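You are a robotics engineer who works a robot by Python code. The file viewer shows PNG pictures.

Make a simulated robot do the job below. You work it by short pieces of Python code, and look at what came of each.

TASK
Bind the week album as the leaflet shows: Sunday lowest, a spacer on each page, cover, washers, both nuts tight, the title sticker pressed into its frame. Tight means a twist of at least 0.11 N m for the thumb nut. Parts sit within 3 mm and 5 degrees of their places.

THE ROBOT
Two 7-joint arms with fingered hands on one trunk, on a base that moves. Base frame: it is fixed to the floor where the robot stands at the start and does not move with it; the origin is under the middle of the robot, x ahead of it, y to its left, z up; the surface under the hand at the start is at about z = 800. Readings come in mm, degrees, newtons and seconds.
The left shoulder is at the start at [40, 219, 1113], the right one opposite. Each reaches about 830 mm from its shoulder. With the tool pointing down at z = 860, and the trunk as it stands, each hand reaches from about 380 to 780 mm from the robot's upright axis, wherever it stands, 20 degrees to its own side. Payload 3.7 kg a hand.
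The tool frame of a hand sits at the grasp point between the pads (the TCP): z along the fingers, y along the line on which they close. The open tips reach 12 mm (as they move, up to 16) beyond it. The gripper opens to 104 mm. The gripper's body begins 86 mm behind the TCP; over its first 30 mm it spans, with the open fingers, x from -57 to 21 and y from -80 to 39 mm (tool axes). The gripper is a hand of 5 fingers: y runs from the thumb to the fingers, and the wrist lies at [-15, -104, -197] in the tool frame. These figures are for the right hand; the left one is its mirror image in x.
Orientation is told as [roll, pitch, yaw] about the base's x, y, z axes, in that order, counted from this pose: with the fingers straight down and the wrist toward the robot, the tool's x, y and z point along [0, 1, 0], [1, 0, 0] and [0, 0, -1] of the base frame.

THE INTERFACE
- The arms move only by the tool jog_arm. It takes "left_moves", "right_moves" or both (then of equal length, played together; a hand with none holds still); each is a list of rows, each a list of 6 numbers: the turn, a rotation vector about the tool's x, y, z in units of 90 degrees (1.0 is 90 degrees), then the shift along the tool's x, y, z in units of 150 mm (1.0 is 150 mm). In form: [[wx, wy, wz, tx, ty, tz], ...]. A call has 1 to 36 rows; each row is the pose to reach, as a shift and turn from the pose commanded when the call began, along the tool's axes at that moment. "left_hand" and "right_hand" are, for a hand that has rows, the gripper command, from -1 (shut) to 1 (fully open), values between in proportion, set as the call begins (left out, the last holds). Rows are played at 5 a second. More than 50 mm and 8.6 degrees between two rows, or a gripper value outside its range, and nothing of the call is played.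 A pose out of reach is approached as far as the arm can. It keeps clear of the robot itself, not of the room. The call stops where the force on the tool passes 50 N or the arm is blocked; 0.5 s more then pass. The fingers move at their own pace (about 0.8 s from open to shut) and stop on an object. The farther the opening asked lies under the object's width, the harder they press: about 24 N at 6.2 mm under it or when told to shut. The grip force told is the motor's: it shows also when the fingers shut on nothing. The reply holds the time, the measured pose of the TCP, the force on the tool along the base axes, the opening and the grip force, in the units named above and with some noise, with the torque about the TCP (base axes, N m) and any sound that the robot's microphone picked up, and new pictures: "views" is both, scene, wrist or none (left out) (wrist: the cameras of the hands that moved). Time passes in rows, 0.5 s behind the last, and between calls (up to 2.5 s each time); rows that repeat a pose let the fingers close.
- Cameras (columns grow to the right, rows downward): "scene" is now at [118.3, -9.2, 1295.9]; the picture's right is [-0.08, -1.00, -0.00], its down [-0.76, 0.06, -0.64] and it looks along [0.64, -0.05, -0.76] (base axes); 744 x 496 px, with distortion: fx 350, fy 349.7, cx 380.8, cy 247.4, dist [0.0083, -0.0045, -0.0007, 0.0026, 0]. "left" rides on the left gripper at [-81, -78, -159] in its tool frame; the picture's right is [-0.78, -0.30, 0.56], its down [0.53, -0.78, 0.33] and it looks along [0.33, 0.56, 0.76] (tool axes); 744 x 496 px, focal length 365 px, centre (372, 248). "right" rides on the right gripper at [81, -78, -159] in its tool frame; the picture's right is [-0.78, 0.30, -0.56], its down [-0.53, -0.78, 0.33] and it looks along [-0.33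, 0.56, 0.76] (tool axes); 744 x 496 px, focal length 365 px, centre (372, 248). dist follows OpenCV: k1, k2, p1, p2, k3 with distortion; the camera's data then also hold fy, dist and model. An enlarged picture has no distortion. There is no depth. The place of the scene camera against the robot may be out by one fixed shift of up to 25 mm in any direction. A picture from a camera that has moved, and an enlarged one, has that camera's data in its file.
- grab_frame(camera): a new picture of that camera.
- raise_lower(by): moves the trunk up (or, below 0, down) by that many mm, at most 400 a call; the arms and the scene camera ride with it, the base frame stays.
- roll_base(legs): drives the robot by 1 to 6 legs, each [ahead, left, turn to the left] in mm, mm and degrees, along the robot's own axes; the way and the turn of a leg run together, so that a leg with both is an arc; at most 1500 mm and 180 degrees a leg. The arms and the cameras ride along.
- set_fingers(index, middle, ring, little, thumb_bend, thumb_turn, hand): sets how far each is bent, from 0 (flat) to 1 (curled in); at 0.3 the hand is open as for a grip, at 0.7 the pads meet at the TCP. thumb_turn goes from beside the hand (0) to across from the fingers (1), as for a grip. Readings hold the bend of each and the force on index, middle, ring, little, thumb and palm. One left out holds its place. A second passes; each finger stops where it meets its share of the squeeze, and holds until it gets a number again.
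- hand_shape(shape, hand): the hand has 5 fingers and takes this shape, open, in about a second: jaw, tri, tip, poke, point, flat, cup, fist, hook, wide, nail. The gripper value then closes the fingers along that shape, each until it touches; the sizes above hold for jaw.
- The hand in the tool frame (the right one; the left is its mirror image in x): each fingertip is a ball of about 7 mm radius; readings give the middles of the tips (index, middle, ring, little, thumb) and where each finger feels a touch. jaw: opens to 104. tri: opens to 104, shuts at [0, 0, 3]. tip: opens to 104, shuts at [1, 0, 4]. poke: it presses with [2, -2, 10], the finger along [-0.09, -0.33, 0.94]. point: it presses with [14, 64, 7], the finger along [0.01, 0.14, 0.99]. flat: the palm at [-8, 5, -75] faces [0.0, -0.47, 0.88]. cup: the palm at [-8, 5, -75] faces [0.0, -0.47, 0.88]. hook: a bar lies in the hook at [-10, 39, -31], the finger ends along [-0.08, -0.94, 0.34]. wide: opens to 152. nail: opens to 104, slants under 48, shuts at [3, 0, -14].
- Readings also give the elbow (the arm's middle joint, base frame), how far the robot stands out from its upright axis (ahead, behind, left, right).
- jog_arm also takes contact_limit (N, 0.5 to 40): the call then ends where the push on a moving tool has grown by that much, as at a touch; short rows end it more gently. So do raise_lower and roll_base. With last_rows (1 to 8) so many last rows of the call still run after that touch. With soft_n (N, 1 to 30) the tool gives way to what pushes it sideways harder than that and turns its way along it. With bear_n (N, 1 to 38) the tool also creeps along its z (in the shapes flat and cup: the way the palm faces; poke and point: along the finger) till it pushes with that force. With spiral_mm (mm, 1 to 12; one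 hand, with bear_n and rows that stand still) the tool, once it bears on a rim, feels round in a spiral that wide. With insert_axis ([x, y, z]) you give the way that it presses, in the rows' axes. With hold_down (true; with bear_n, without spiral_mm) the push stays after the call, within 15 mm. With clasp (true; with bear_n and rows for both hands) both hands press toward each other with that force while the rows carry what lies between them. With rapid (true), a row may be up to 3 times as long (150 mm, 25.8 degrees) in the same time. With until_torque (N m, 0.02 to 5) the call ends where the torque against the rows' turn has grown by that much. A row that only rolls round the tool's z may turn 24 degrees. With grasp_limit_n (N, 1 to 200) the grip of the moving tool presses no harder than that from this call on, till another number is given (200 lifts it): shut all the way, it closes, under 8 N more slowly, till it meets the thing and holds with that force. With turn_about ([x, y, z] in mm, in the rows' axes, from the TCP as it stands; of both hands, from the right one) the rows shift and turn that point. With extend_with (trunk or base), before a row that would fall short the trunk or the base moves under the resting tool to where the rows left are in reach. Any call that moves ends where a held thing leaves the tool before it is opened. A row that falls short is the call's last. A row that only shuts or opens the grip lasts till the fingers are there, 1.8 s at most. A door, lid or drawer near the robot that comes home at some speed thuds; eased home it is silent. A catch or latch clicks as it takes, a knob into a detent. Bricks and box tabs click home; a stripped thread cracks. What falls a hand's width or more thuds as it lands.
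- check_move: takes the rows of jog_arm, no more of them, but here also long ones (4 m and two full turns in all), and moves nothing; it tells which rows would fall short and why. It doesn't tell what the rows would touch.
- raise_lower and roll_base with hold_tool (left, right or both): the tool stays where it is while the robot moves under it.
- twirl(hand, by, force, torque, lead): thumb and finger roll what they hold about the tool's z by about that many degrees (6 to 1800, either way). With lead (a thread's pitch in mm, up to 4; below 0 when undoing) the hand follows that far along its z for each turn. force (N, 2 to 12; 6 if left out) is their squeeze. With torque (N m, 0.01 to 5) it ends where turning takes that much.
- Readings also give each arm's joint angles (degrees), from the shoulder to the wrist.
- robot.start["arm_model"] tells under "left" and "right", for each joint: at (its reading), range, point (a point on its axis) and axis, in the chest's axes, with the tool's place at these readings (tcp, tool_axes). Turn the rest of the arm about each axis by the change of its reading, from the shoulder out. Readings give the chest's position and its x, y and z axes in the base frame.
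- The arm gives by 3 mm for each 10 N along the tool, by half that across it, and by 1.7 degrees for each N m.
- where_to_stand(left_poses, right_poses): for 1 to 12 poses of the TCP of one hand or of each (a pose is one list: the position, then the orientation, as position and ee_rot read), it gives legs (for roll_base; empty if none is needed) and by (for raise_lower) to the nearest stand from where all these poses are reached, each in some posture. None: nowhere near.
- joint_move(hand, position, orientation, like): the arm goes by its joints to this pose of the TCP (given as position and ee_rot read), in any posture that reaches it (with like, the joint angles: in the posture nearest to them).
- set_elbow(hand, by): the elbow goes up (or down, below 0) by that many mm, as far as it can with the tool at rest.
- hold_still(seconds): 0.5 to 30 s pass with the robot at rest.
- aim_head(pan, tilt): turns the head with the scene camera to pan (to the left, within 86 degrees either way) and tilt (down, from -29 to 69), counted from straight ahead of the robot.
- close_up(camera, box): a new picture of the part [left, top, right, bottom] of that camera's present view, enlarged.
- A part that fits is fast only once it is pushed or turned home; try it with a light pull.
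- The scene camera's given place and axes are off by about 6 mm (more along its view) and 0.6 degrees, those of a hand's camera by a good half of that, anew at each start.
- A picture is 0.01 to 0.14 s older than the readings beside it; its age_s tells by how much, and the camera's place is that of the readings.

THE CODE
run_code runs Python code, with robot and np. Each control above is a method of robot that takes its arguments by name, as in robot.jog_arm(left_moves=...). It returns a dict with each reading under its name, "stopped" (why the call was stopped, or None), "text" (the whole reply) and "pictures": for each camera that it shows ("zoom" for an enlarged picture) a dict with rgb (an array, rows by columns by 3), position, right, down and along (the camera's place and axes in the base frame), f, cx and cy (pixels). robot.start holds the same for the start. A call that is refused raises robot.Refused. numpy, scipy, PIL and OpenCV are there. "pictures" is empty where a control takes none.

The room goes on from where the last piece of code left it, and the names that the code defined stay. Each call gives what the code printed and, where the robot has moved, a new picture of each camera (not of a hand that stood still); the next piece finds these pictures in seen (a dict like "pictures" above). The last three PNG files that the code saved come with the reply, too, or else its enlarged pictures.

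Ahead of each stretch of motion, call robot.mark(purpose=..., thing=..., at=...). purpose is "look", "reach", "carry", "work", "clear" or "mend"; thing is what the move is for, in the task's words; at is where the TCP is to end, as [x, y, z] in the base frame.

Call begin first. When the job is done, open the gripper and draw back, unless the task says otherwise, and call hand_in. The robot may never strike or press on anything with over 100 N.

Request:
begin()

```text
The code runs in /workdir/runs/start0.
clock: 0.0
left_position: [468.2, 47.8, 1153.6]
left_ee_rot: [0.0, 0.2, 0.0]
left_force: [0.1, -0.1, -0.6]
left_moment: [-0.02, -0.02, -0.03]
left_finger_gap: 103.6
left_gripper_force: 0.1
left_shape: jaw
left_bend: [0.3, 0.3, 0.3, 0.3, 0.3, 0.97]
left_finger forces: [0.0, 0.0, 0.0, 0.0, 0.0, 0.0]
left_fingertips: [[-6.0, 58.4, 3.2], [11.3, 58.9, 3.6], [28.3, 60.6, -0.1], [43.0, 56.4, -19.6], [-0.9, -59.4, 1.9]]
left_joint angles: [104.0, 20.0, -60.6, 98.2, 70.0, -112.6, 68.5]
left_elbow: [332.6, 311.6, 1197.0]
right_position: [377.3, -316.8, 1119.3]
right_ee_rot: [0.1, 0.0, -0.1]
right_force: [-0.3, 0.5, 0.3]
right_moment: [0.04, -0.02, 0.02]
right_finger_gap: 103.3
right_gripper_force: 0.0
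right_shape: jaw
right_bend: [0.3, 0.3, 0.3, 0.3, 0.3, 0.97]
right_finger forces: [0.0, 0.0, 0.0, 0.0, 0.1, 0.1]
right_fingertips: [[6.2, 58.5, 2.8], [-11.4, 59.2, 4.1], [-28.2, 58.7, -0.3], [-42.7, 57.1, -18.7], [0.3, -59.6, 1.9]]
right_joint angles: [1.9, 111.8, 30.9, 122.6, -78.1, 75.5, -136.8]
right_elbow: [52.6, -510.7, 1242.6]
trunk travel left (down, up): [-350.0, 121.0]
robot x, y, heading: [2.8, -2.2, -0.0]
stands out: [544.0, 374.0, 381.0, 588.0]
chest position: [0.6, -1.7, 1112.5]
chest axes: [[1.0, 0.0, -0.0012], [0.0, 1.0, 0.0013], [0.0012, -0.0013, 1.0]]
head pan, tilt: [-4.4, 49.8]
at 0 s; pictures: scene, right, left
```

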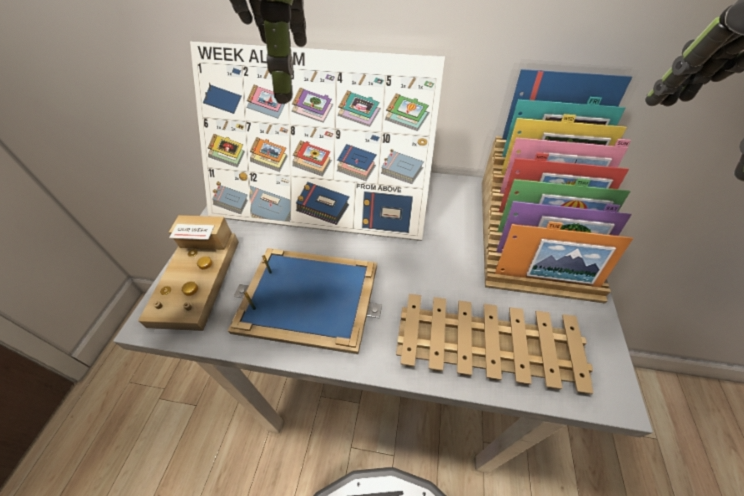

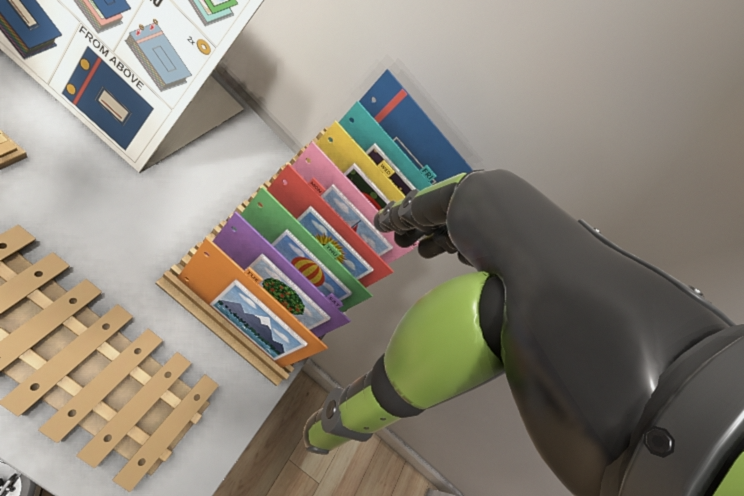

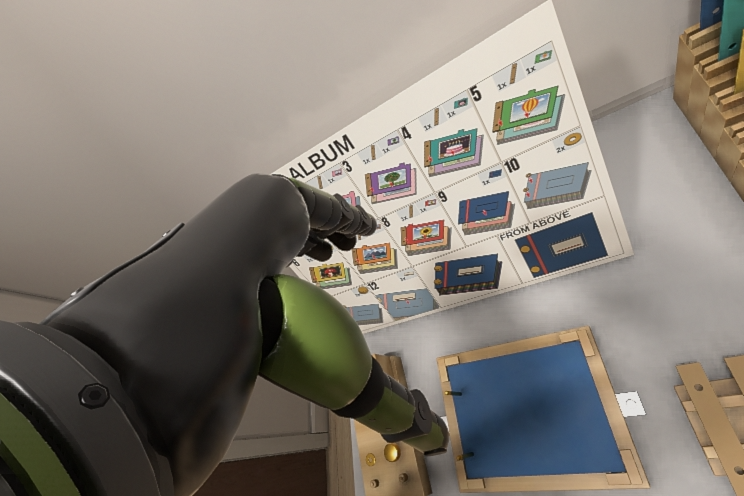

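```python
from PIL import Image
import cv2, json
print(robot.start.keys())
print(robot.start['arm_model'])
for k,p in robot.start['pictures'].items():
    print(k,{a:b for a,b in p.items() if a!='rgb'})
def cu(cam,box,name=None):
    r=robot.close_up(camera=cam,box=box)
    p=r['pictures']['zoom']
    if name: Image.fromarray(p['rgb']).save(name)
    return p
z1=cu('scene',[190,35,330,135],'a.png')
z2=cu('scene',[310,50,450,145],'b.png')
z3=cu('scene',[195,120,335,225],'c.png')
print({a:b for a,b in z1.items() if a!='rgb'}, z1['rgb'].shape)
```

```text
dict_keys(['stopped', 'text', 'clock', 'left_position', 'left_ee_rot', 'left_force', 'left_moment', 'left_finger_gap', 'left_gripper_force', 'left_shape', 'left_bend', 'left_finger forces', 'left_fingertips', 'left_joint angles', 'left_elbow', 'right_position', 'right_ee_rot', 'right_force', 'right_moment', 'right_finger_gap', 'right_gripper_force', 'right_shape', 'right_bend', 'right_finger forces', 'right_fingertips', 'right_joint angles', 'right_elbow', 'trunk travel left (down, up)', 'robot x, y, heading', 'stands out', 'chest position', 'chest axes', 'head pan, tilt', 'pictures', 'arm_model'])
{'left': {'at': [103.99, 20.0, -60.57, 98.17, 70.02, -112.62, 68.51], 'range': [[-66.0, 170.0], [-23.0, 147.0], [-147.0, 147.0], [2.0, 144.0], [-164.0, 164.0], [-115.0, 115.0], [-172.0, 172.0]], 'point': [[38.7, 152.1, 0.4], [38.7, 220.6, 0.3], [125.4, 253.2, 22.0], [331.2, 312.9, 83.6], [353.3, 236.9, 137.7], [360.9, 66.1, 239.7], [394.1, 66.0, 195.8]], 'axis': [[0.0, -1.0, 0.0013], [-0.243, 0.0013, 0.97], [-0.9115, -0.3423, -0.2279], [0.3746, -0.4628, -0.8034], [-0.0383, 0.858, -0.5122], [-0.7426, -0.3674, -0.56], [-0.6025, 0.0012, 0.7981]], 'slides': [False, False, False, False, False, False, False], 'tcp': [465.6, 50.8, 42.5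], 'tool_axes': [[-0.0001, 1.0, -0.0016], [1.0, 0.0001, 0.0009], [0.0009, -0.0016, -1.0]]}, 'right': {'at': [1.89, 111.81, 30.9, 122.63, -78.14, 75.45, -136.81], 'range': [[-66.0, 170.0], [-23.0, 147.0], [-147.0, 147.0], [2.0, 144.0], [-164.0, 164.0], [-115.0, 115.0], [-172.0, 172.0]], 'point': [[38.7, -149.1, 0.8], [38.7, -217.6, 0.9], [37.5, -305.9, 36.4], [51.5, -508.1, 129.2], [127.4, -459.7, 162.0], [269.8, -328.0, 206.8], [303.0, -328.1, 162.9]], 'axis': [[0.0, -1.0, 0.0013], [-0.9994, 0.0, -0.0342], [-0.0127, -0.9279, 0.3726], [-0.5404, 0.3199, 0.7782], [0.7154, 0.6615, 0.2248], [-0.5445, 0.7295, -0.4139], [0.6035, -0.002, -0.7973]], 'slides': [False, False, False, False, False, False, False], 'tcp': [374.7, -313.4, 9.8], 'tool_axes': [[0.0017, 1.0, -0.0012], [1.0, -0.0017, 0.0022], [0.0021, -0.0012, -1.0]]}}
scene {'position': array([ 118.3,   -9.2, 1295.9]), 'right': array([-0.0768, -0.997 , -0.0012]), 'down': array([-0.7624,  0.0595, -0.6444]), 'along': array([ 0.6425, -0.0485, -0.7647]), 'f': 350.0, 'cx': 380.8, 'cy': 247.4, 'fy': 349.7, 'dist': array([ 0.0083, -0.0045, -0.0007,  0.0026,  0.    ]), 'model': 'radial', 'age_s': 0.038}
right {'position': array([ 297.3, -234.3, 1279.9]), 'right': array([ 0.2955, -0.7766,  0.5565]), 'down': array([-0.7775, -0.534 , -0.3323]), 'along': array([ 0.5551, -0.3345, -0.7616]), 'f': 365.0, 'cx': 372.0, 'cy': 248.0, 'age_s': 0.042}
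left {'position': array([ 390.4,  -32.4, 1311.5]), 'right': array([-0.2968, -0.7758, -0.5568]), 'down': array([-0.7773,  0.535 , -0.3311]), 'along': array([ 0.5548,  0.3346, -0.7617]), 'f': 365.0, 'cx': 372.0, 'cy': 248.0, 'age_s': 0.033}
{'position': array([ 118.3,   -9.2, 1295.9]), 'right': array([-0.0768, -0.997 , -0.0012]), 'down': array([-0.7624,  0.0595, -0.6444]), 'along': array([ 0.6425, -0.0485, -0.7647]), 'f': 1756.6, 'cx': 979.1, 'cy': 1064.2, 'age_s': 0.038} (500, 744, 3)
at 0 s; pictures: a.png, b.png, c.png
```

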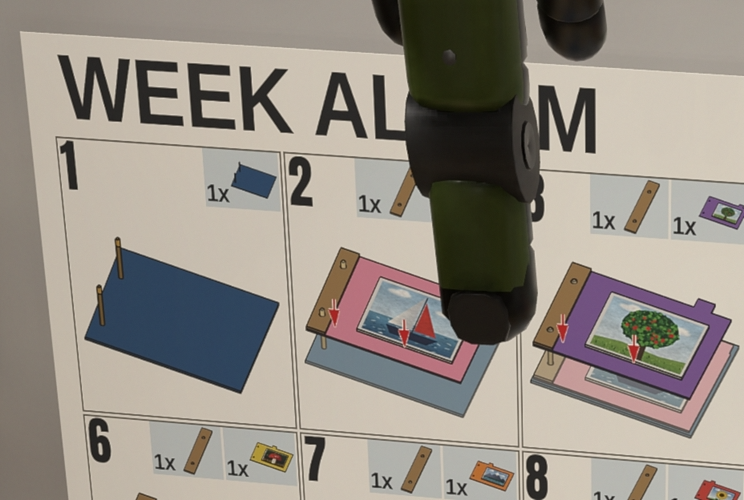

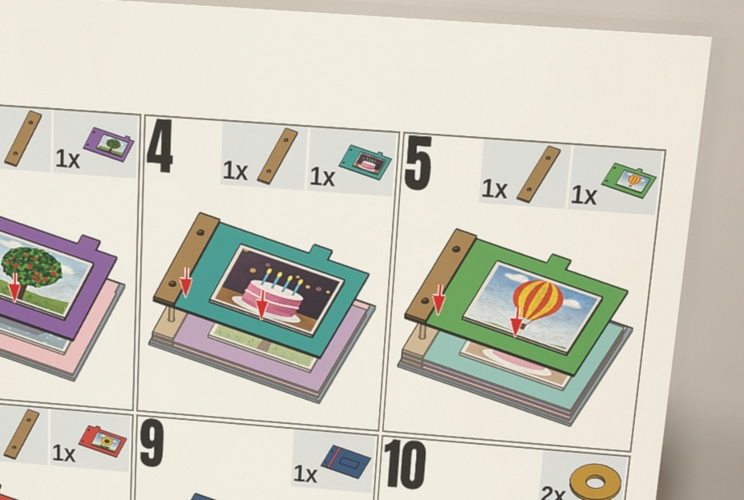

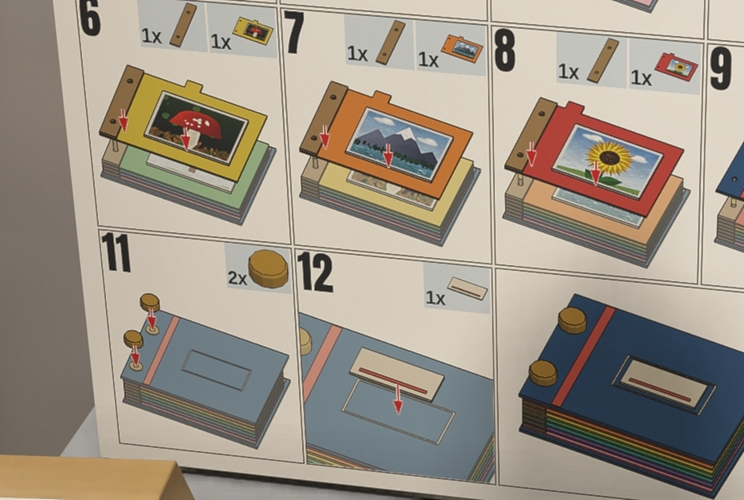

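```python
z4=cu('scene',[305,130,445,240],'a.png')
z5=cu('scene',[125,205,265,335],'b.png')
z6=cu('scene',[220,235,395,360],'c.png')
```

```text
at 0 s; pictures: a.png, b.png, c.png
```

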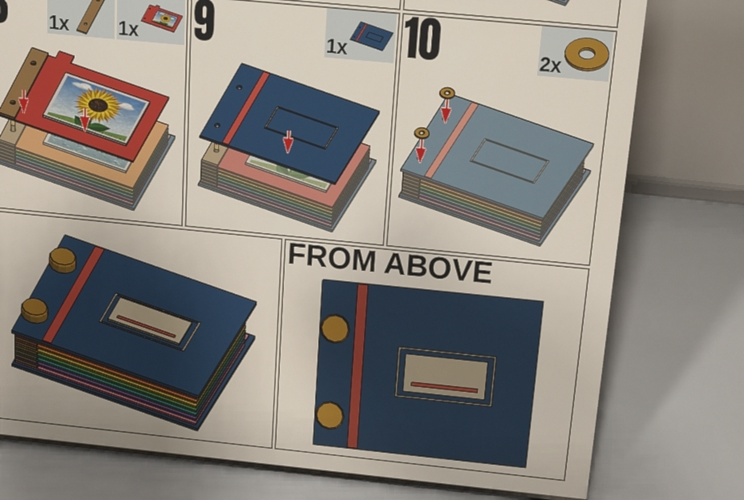

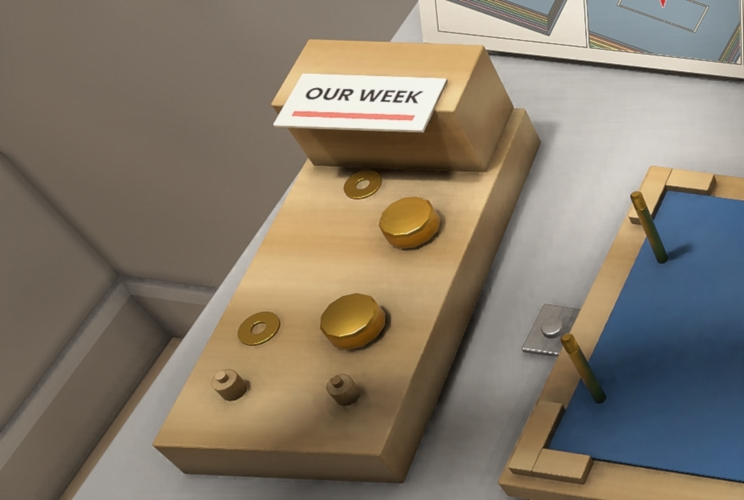

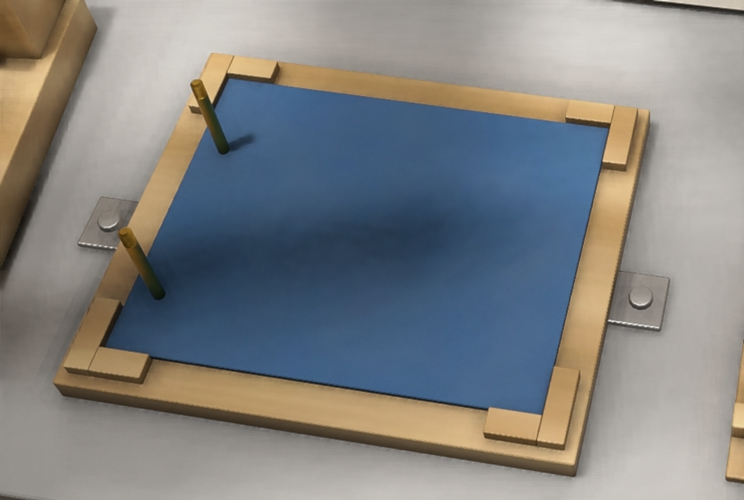

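```python
z7=cu('scene',[470,60,650,190],'a.png')
z8=cu('scene',[470,170,650,310],'b.png')
z9=cu('scene',[385,280,605,410],'c.png')
```

```text
at 0 s; pictures: a.png, b.png, c.png
```

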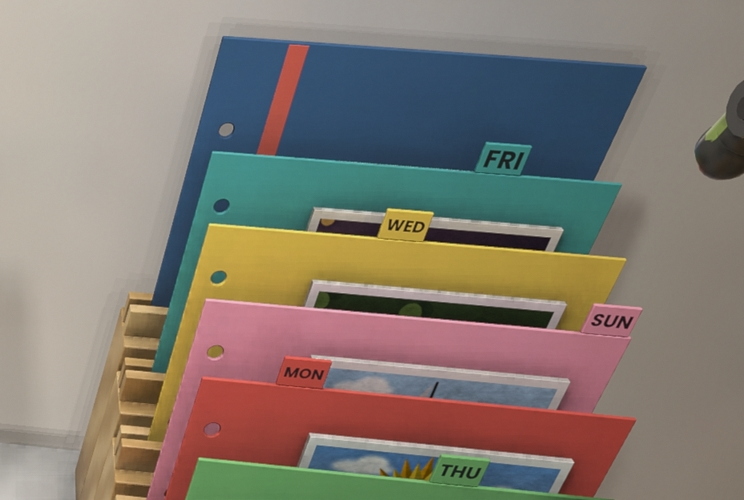

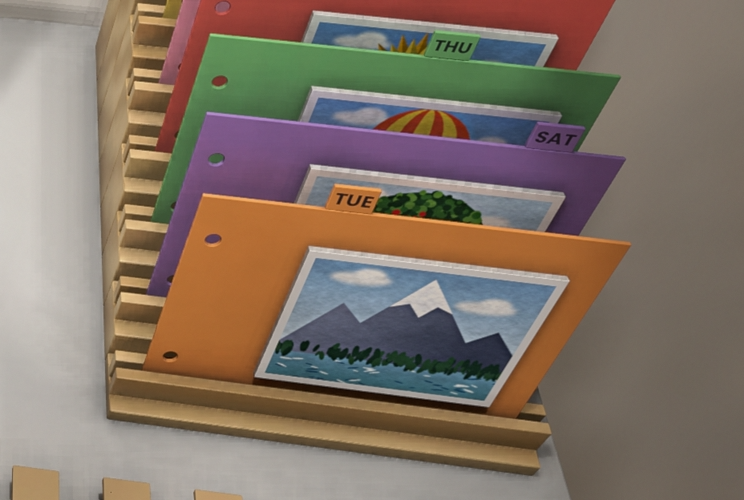

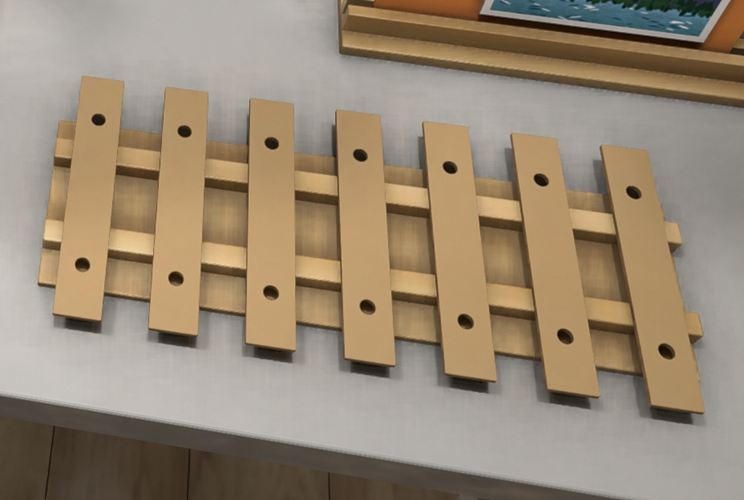

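```python
from scipy.spatial.transform import Rotation as Rot
np.set_printoptions(precision=2,suppress=True,linewidth=150)
def ray(p,u,v):
    fy=p.get('fy',p['f'])
    if 'dist' in p and p['dist'] is not None and np.any(p['dist']):
        K=np.array([[p['f'],0,p['cx']],[0,fy,p['cy']],[0,0,1.]])
        x,y=cv2.undistortPoints(np.array([[[u,v]]],float),K,np.array(p['dist'],float))[0,0]
    else:
        x,y=(u-p['cx'])/p['f'],(v-p['cy'])/fy
    d=x*np.array(p['right'])+y*np.array(p['down'])+np.array(p['along'])
    return np.array(p['position'],float),d/np.linalg.norm(d)
def onz(p,u,v,z):
    o,d=ray(p,u,v); return o+d*(z-o[2])/d[2]
def tri(*obs):
    A=np.zeros((3,3));b=np.zeros(3);R=[]
    for p,u,v in obs:
        o,d=ray(p,u,v);M=np.eye(3)-np.outer(d,d);A+=M;b+=M@o;R.append((o,M))
    X=np.linalg.solve(A,b)
    return X,np.array([np.linalg.norm(M@(X-o)) for o,M in R])
def proj(p,X):
    X=np.array(X,float)-p['position']
    x,y,z=X@p['right'],X@p['down'],X@p['along']
    x=x/z;y=y/z
    if 'dist' in p and p['dist'] is not None and np.any(p['dist']):
        k1,k2,p1,p2,k3=p['dist'];r2=x*x+y*y;s=1+k1*r2+k2*r2**2+k3*r2**3
        x,y=x*s+2*p1*x*y+p2*(r2+2*x*x),y*s+p1*(r2+2*y*y)+2*p2*x*y
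    return np.array([p['cx']+p['f']*x,p['cy']+p.get('fy',p['f'])*y]).T
l1=cu('left',[420,315,660,496],'a.png')
l2=cu('left',[340,400,490,496],'b.png')
r1=cu('right',[140,180,400,400],'c.png')
```

```text
at 0 s; pictures: a.png, b.png, c.png
```

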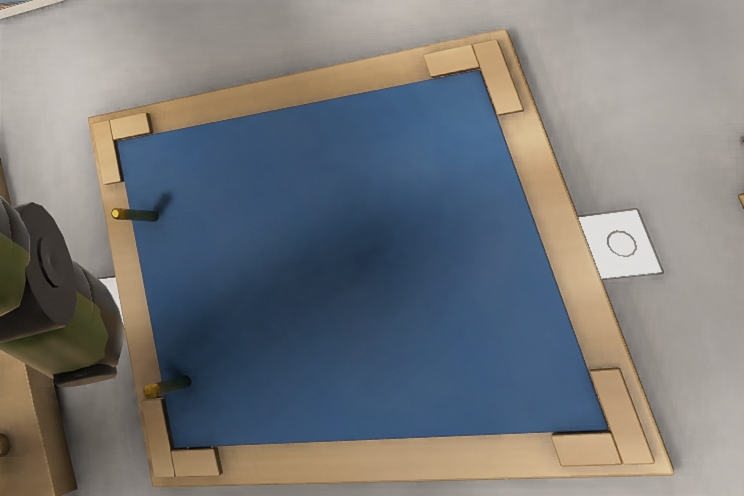

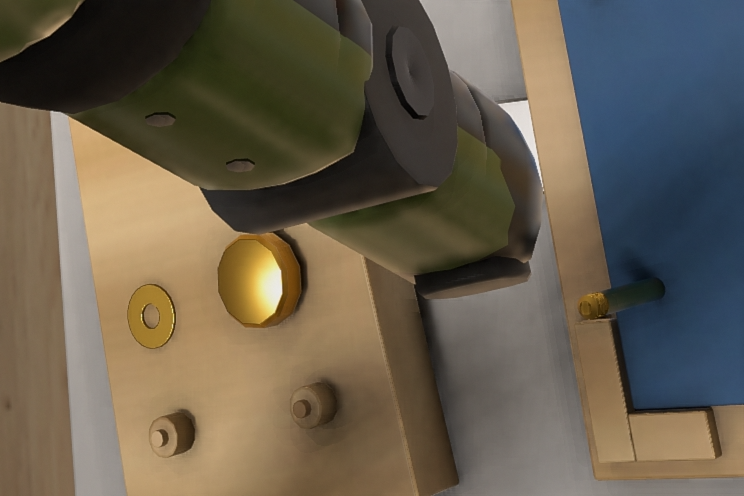

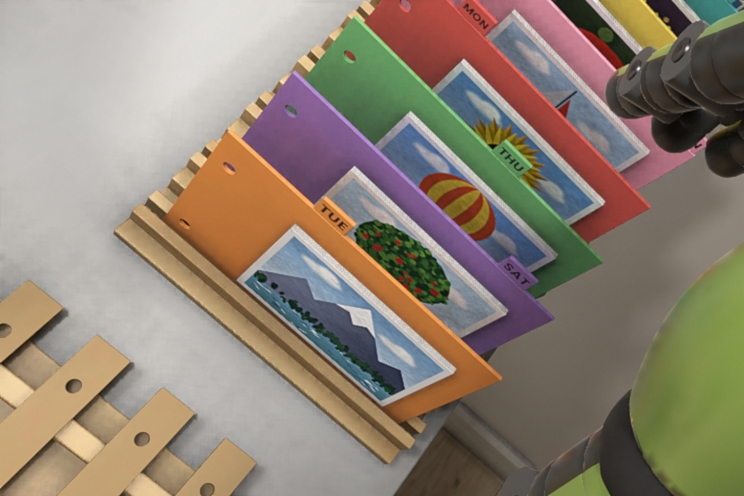

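```python
print('post far base',tri((z6,224,150),(l1,154,216)))
print('post near base',tri((z6,159,295),(l1,186,381)))
print('post far tip',tri((z6,196,82),(l1,117,214)))
print('post near tip',tri((z6,125,231),(l1,150,390)))
print('board FL',tri((z6,229,79),(l1,117,141)))
print('board FR',tri((z6,609,127),(l1,480,70)))
print('board NR',tri((z6,542,414),(l1,608,430)))
print('board NL',tri((z6,103,346),(l1,173,448)))
print('jig FR',tri((z6,650,109),(l1,507,30)))
print('jig NR',tri((z6,577,466),(l1,673,474)))
print('screw',tri((z6,640,296),(l1,622,243)))
print('nut near',tri((z5,349,314),(l2,250,280)))
print('washer near',tri((z5,259,328),(l2,151,316)))
print('peg L',tri((z5,223,377),(l2,158,437)))
print('peg R',tri((z5,337,381),(l2,300,408)))
print('orange TL',tri((z8,203,195),(r1,228,130)))
print('orange TR',tri((z8,631,243),(r1,501,378)))
print('orange hole top',tri((z8,213,239),(r1,229,168)))
print('orange hole bot',tri((z8,170,356),(r1,185,224)))
print('purple TL',tri((z8,207,113),(r1,294,72)))
print('purple TR',tri((z8,627,157),(r1,554,318)))
print('green TL',tri((z8,210,35),(r1,354,17)))
print('green TR',tri((z8,621,75),(r1,603,262)))
print('red TR',tri((z7,636,418),(r1,650,207)))
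print('photo TL',tri((z8,310,247),(r1,297,225)))
print('photo TR',tri((z8,569,277),(r1,456,369)))
print('photo BR',tri((z8,490,407),(r1,383,405)))
print('photo BL',tri((z8,255,377),(r1,237,280)))
r2=cu('right',[270,55,490,240],'a.png')
r3=cu('right',[0,215,240,496],'b.png')
l3=cu('left',[650,330,744,496],'c.png')
```

```text
post far base (array([472.24, 142.92, 825.3 ]), array([4.77, 4.77]))
post near base (array([405.92, 160.06, 823.64]), array([4.43, 4.43]))
post far tip (array([471.72, 142.59, 870.69]), array([4.92, 4.92]))
post near tip (array([406.25, 159.6 , 867.93]), array([4.84, 4.84]))
board FL (array([510.43, 145.41, 825.11]), array([4.95, 4.95]))
board FR (array([468.93, -16.17, 830.37]), array([4.06, 4.06]))
board NR (array([344.47,  15.01, 826.9 ]), array([3.45, 3.45]))
board NL (array([384.58, 176.99, 825.15]), array([4.39, 4.39]))
jig FR (array([478.7 , -33.83, 828.35]), array([3.95, 3.95]))
jig NR (array([326.82,   3.98, 820.49]), array([2.85, 2.85]))
screw (array([395.38, -23.99, 817.76]), array([3.93, 3.93]))
nut near (array([440.91, 259.26, 842.71]), array([4.76, 4.76]))
washer near (array([443.65, 299.64, 832.88]), array([4.91, 4.91]))
peg L (array([415.67, 301.12, 841.43]), array([4.46, 4.46]))
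peg R (array([409.63, 255.55, 842.8 ]), array([4.53, 4.53]))
orange TL (array([ 450.64, -222.4 ,  932.91]), array([0.53, 0.53]))
orange TR (array([ 412.92, -379.27,  933.  ]), array([0.16, 0.16]))
orange hole top (array([ 444.9 , -230.99,  911.93]), array([0.73, 0.73]))
orange hole bot (array([ 435.61, -228.48,  843.99]), array([0.78, 0.78]))
purple TL (array([ 483.4 , -230.77,  946.47]), array([0.63, 0.63]))
purple TR (array([ 445.03, -387.24,  947.49]), array([0.09, 0.09]))
green TL (array([ 515.29, -238.33,  960.53]), array([0.68, 0.68]))
green TR (array([ 476.61, -394.5 ,  961.83]), array([0.45, 0.45]))
red TR (array([ 508.86, -402.12,  975.76]), array([0.29, 0.29]))
photo TL (array([ 436.82, -268.28,  913.04]), array([0.54, 0.54]))
photo TR (array([ 412.78, -364.2 ,  914.13]), array([0.13, 0.13]))
photo BR (array([ 400.97, -360.87,  840.38]), array([0.06, 0.06]))
photo BL (array([ 423.71, -263.96,  841.05]), array([0.45, 0.45]))
at 0 s; pictures: a.png, b.png, c.png
```

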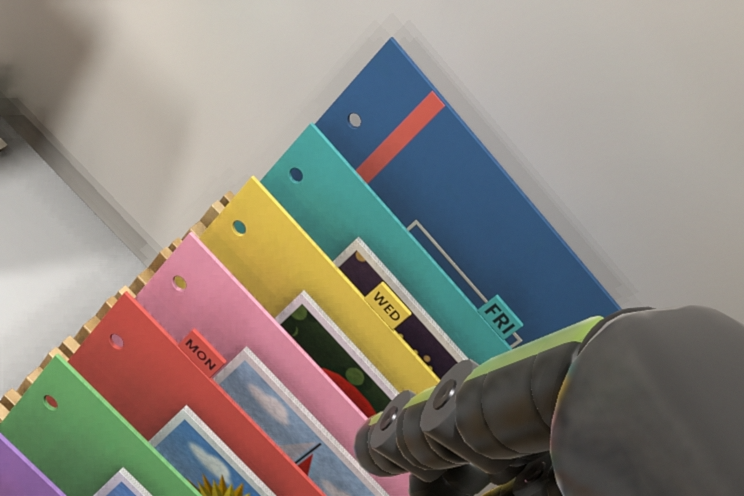

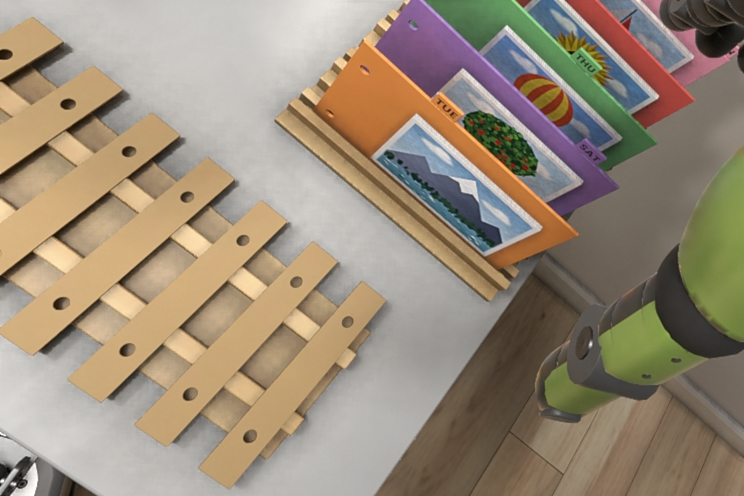

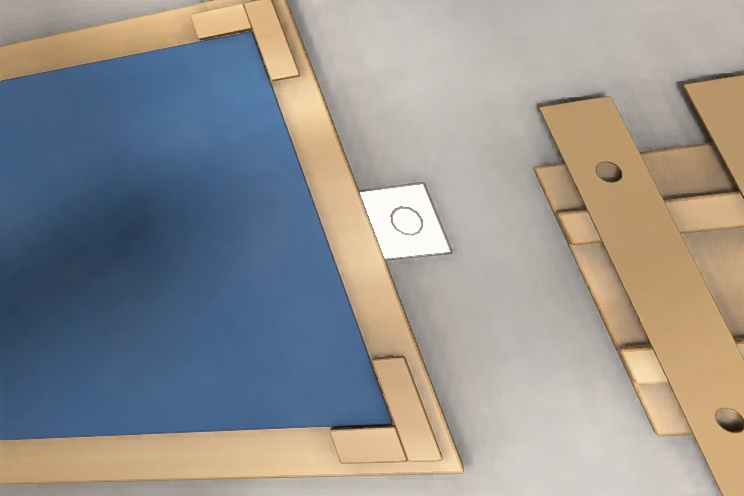

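```python
def cub(cam,box,name=None,scale=2):
    p=cu(cam,box)
    if name:
        im=Image.fromarray(p['rgb']); im.resize((im.width*scale,im.height*scale),Image.LANCZOS).save(name)
    return p
z10=cub('scene',[140,262,230,322],'a.png')
z11=cub('scene',[155,212,245,272],'b.png')
z12=cub('scene',[215,250,305,315],'c.png')
print(z10['f'],z10['rgb'].shape)
```

```text
2883.1 (500, 744, 3)
at 0 s; pictures: a.png, b.png, c.png
```

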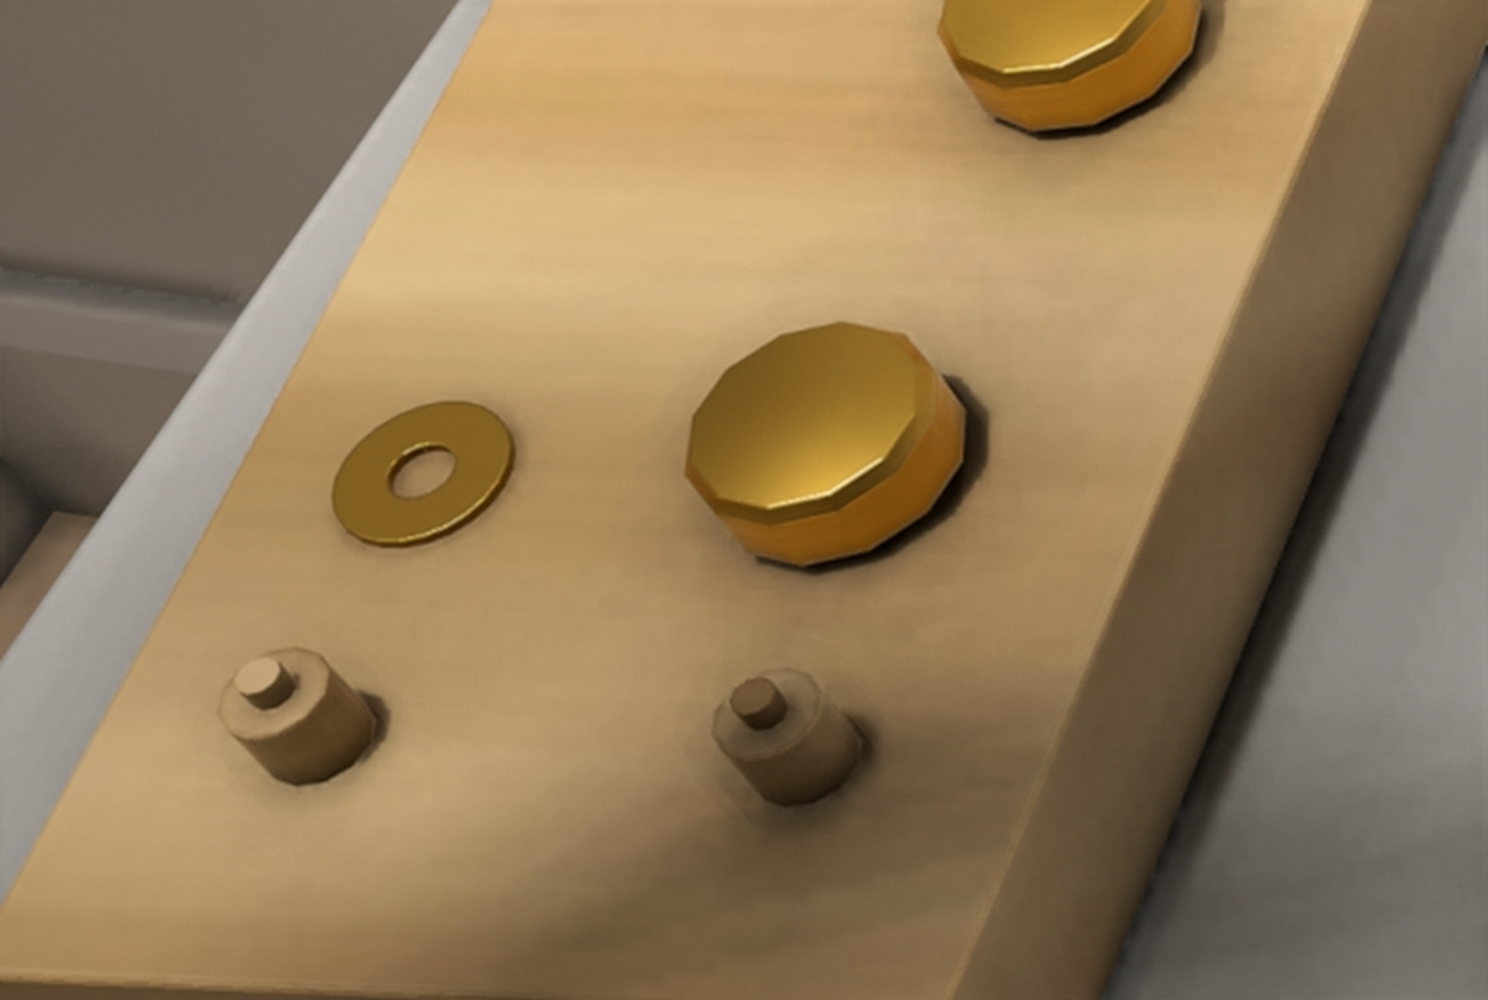

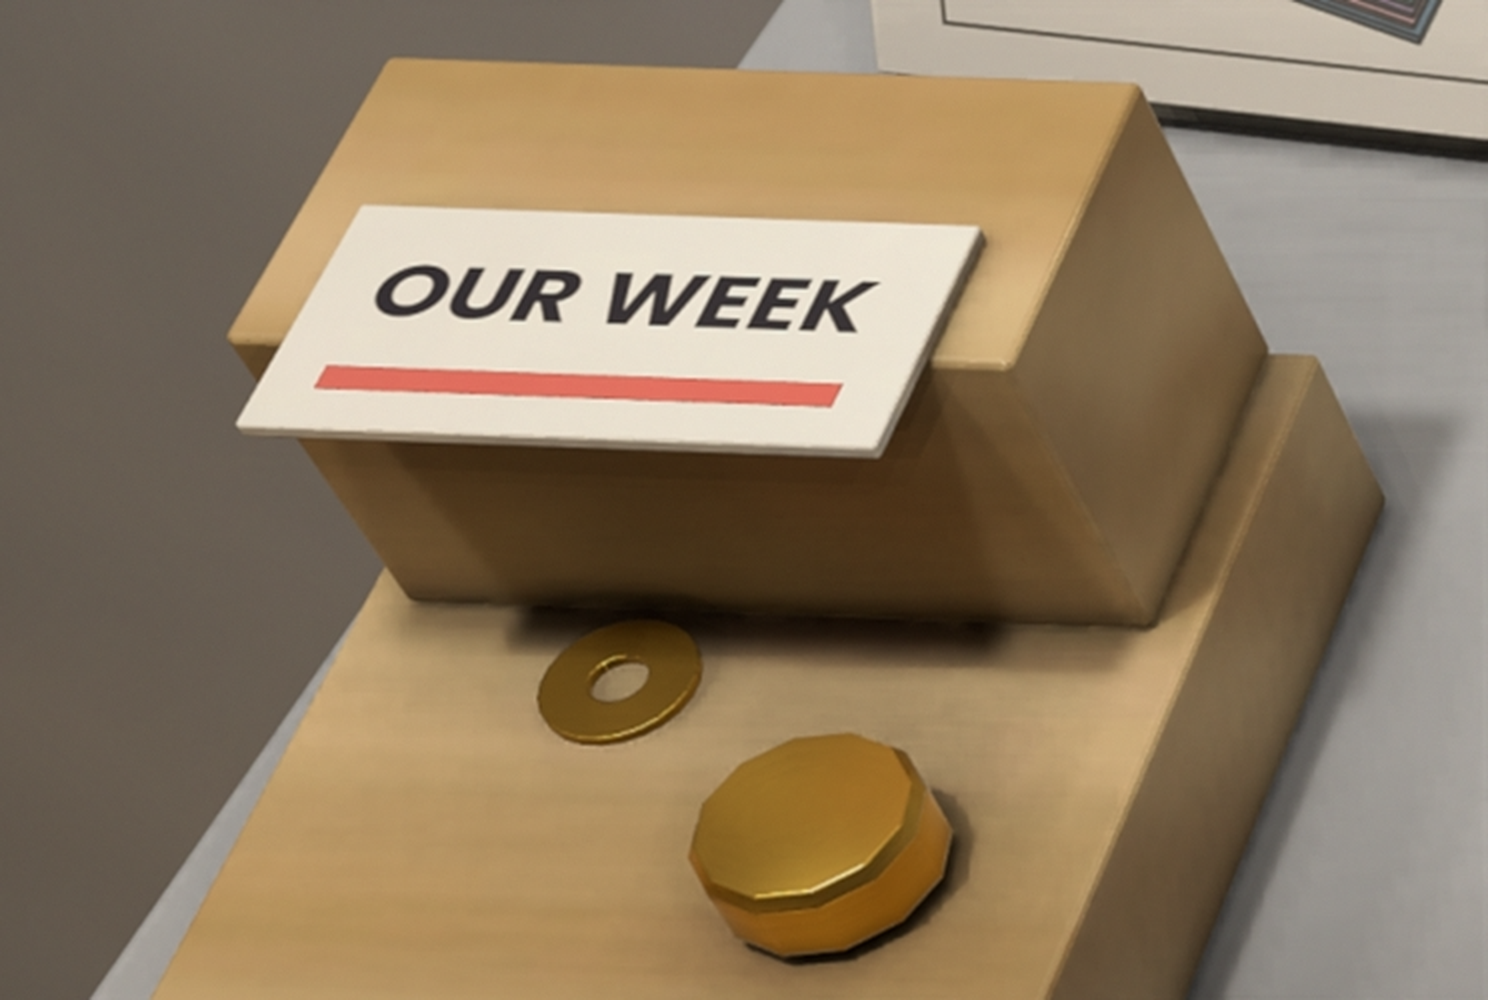

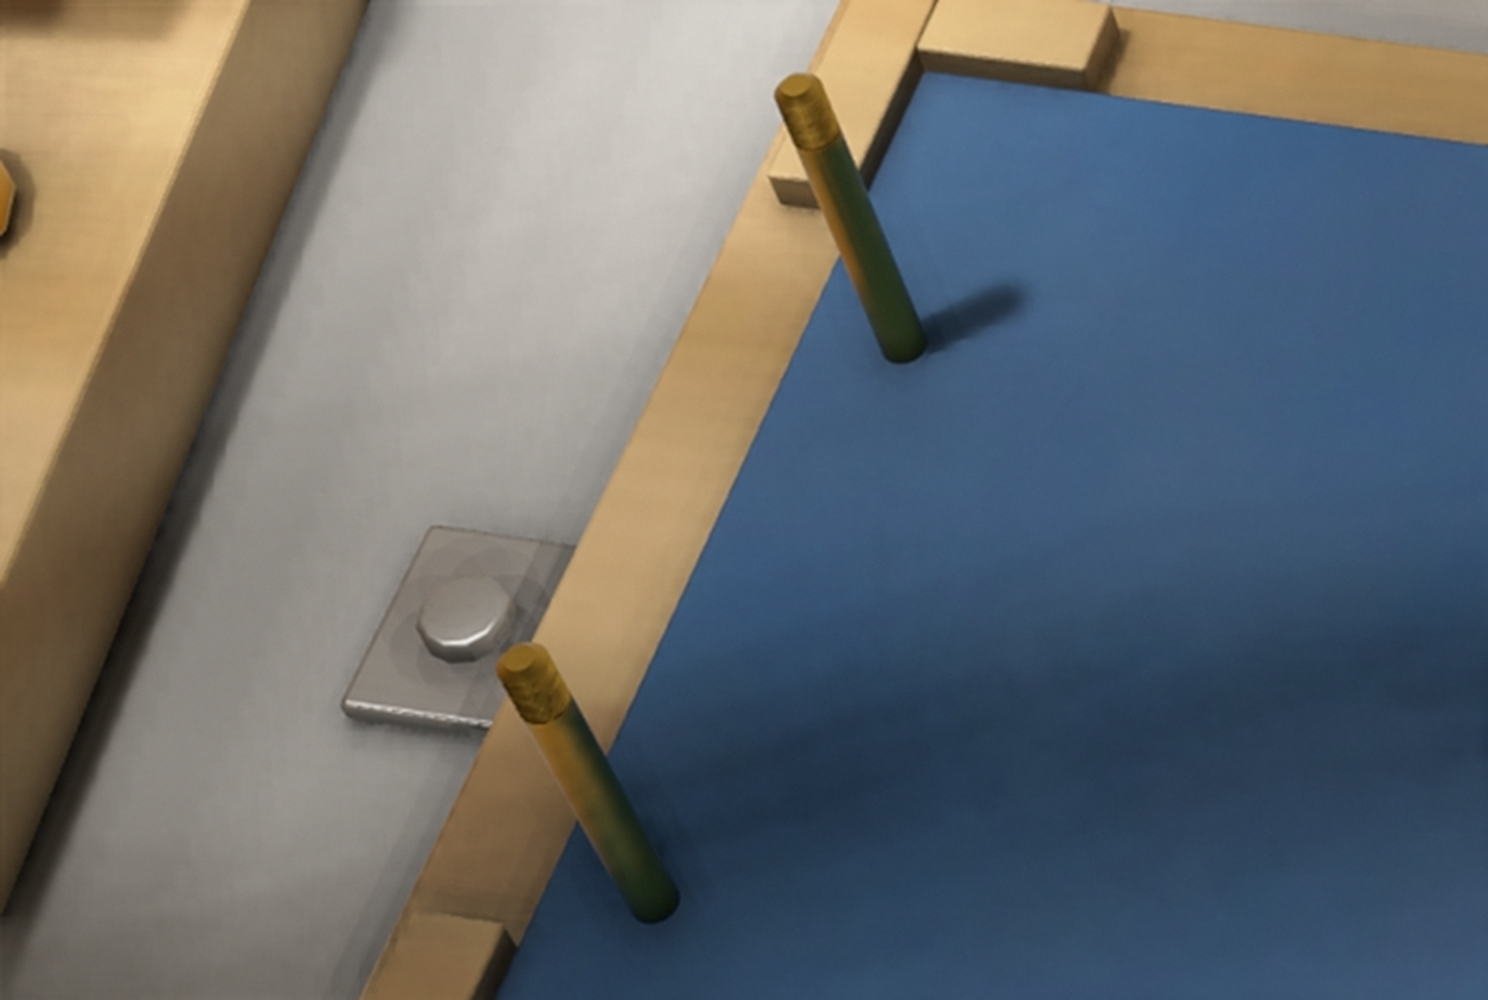

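```python
z13=cu('scene',[620,0,744,130],'a.png')
r4=cu('right',[0,20,230,180],'b.png')
l4=cu('left',[490,130,744,300],'c.png')
```

```text
at 0 s; pictures: a.png, b.png, c.png
```

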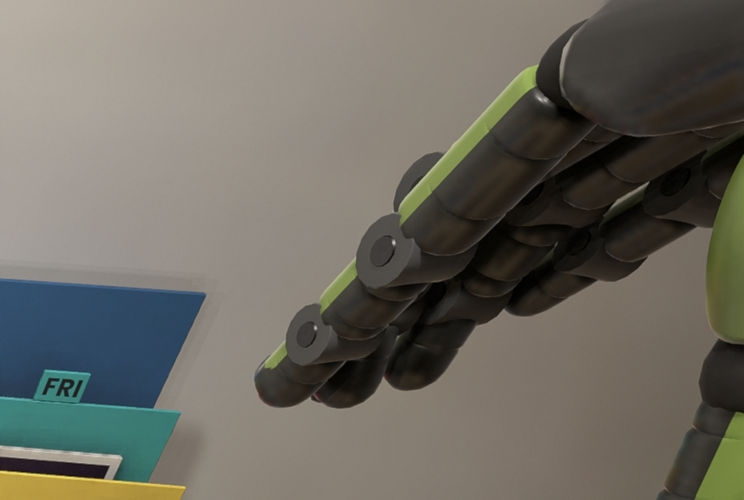

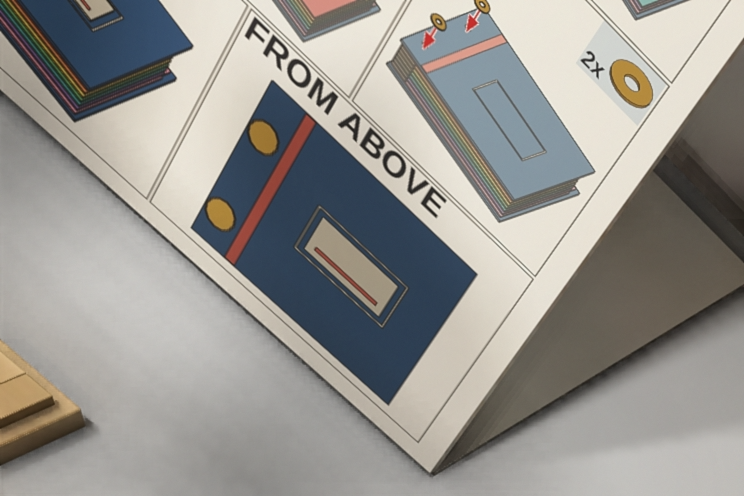

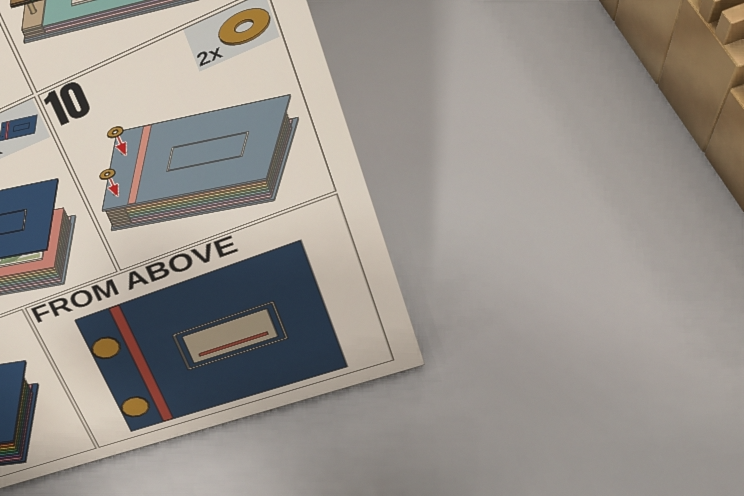

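```python
r5=cu('right',[280,330,450,470],'a.png')
r6=cu('right',[350,160,520,280],'b.png')
l5=cu('left',[630,0,744,200],'c.png')
```

```text
at 0 s; pictures: a.png, b.png, c.png
```

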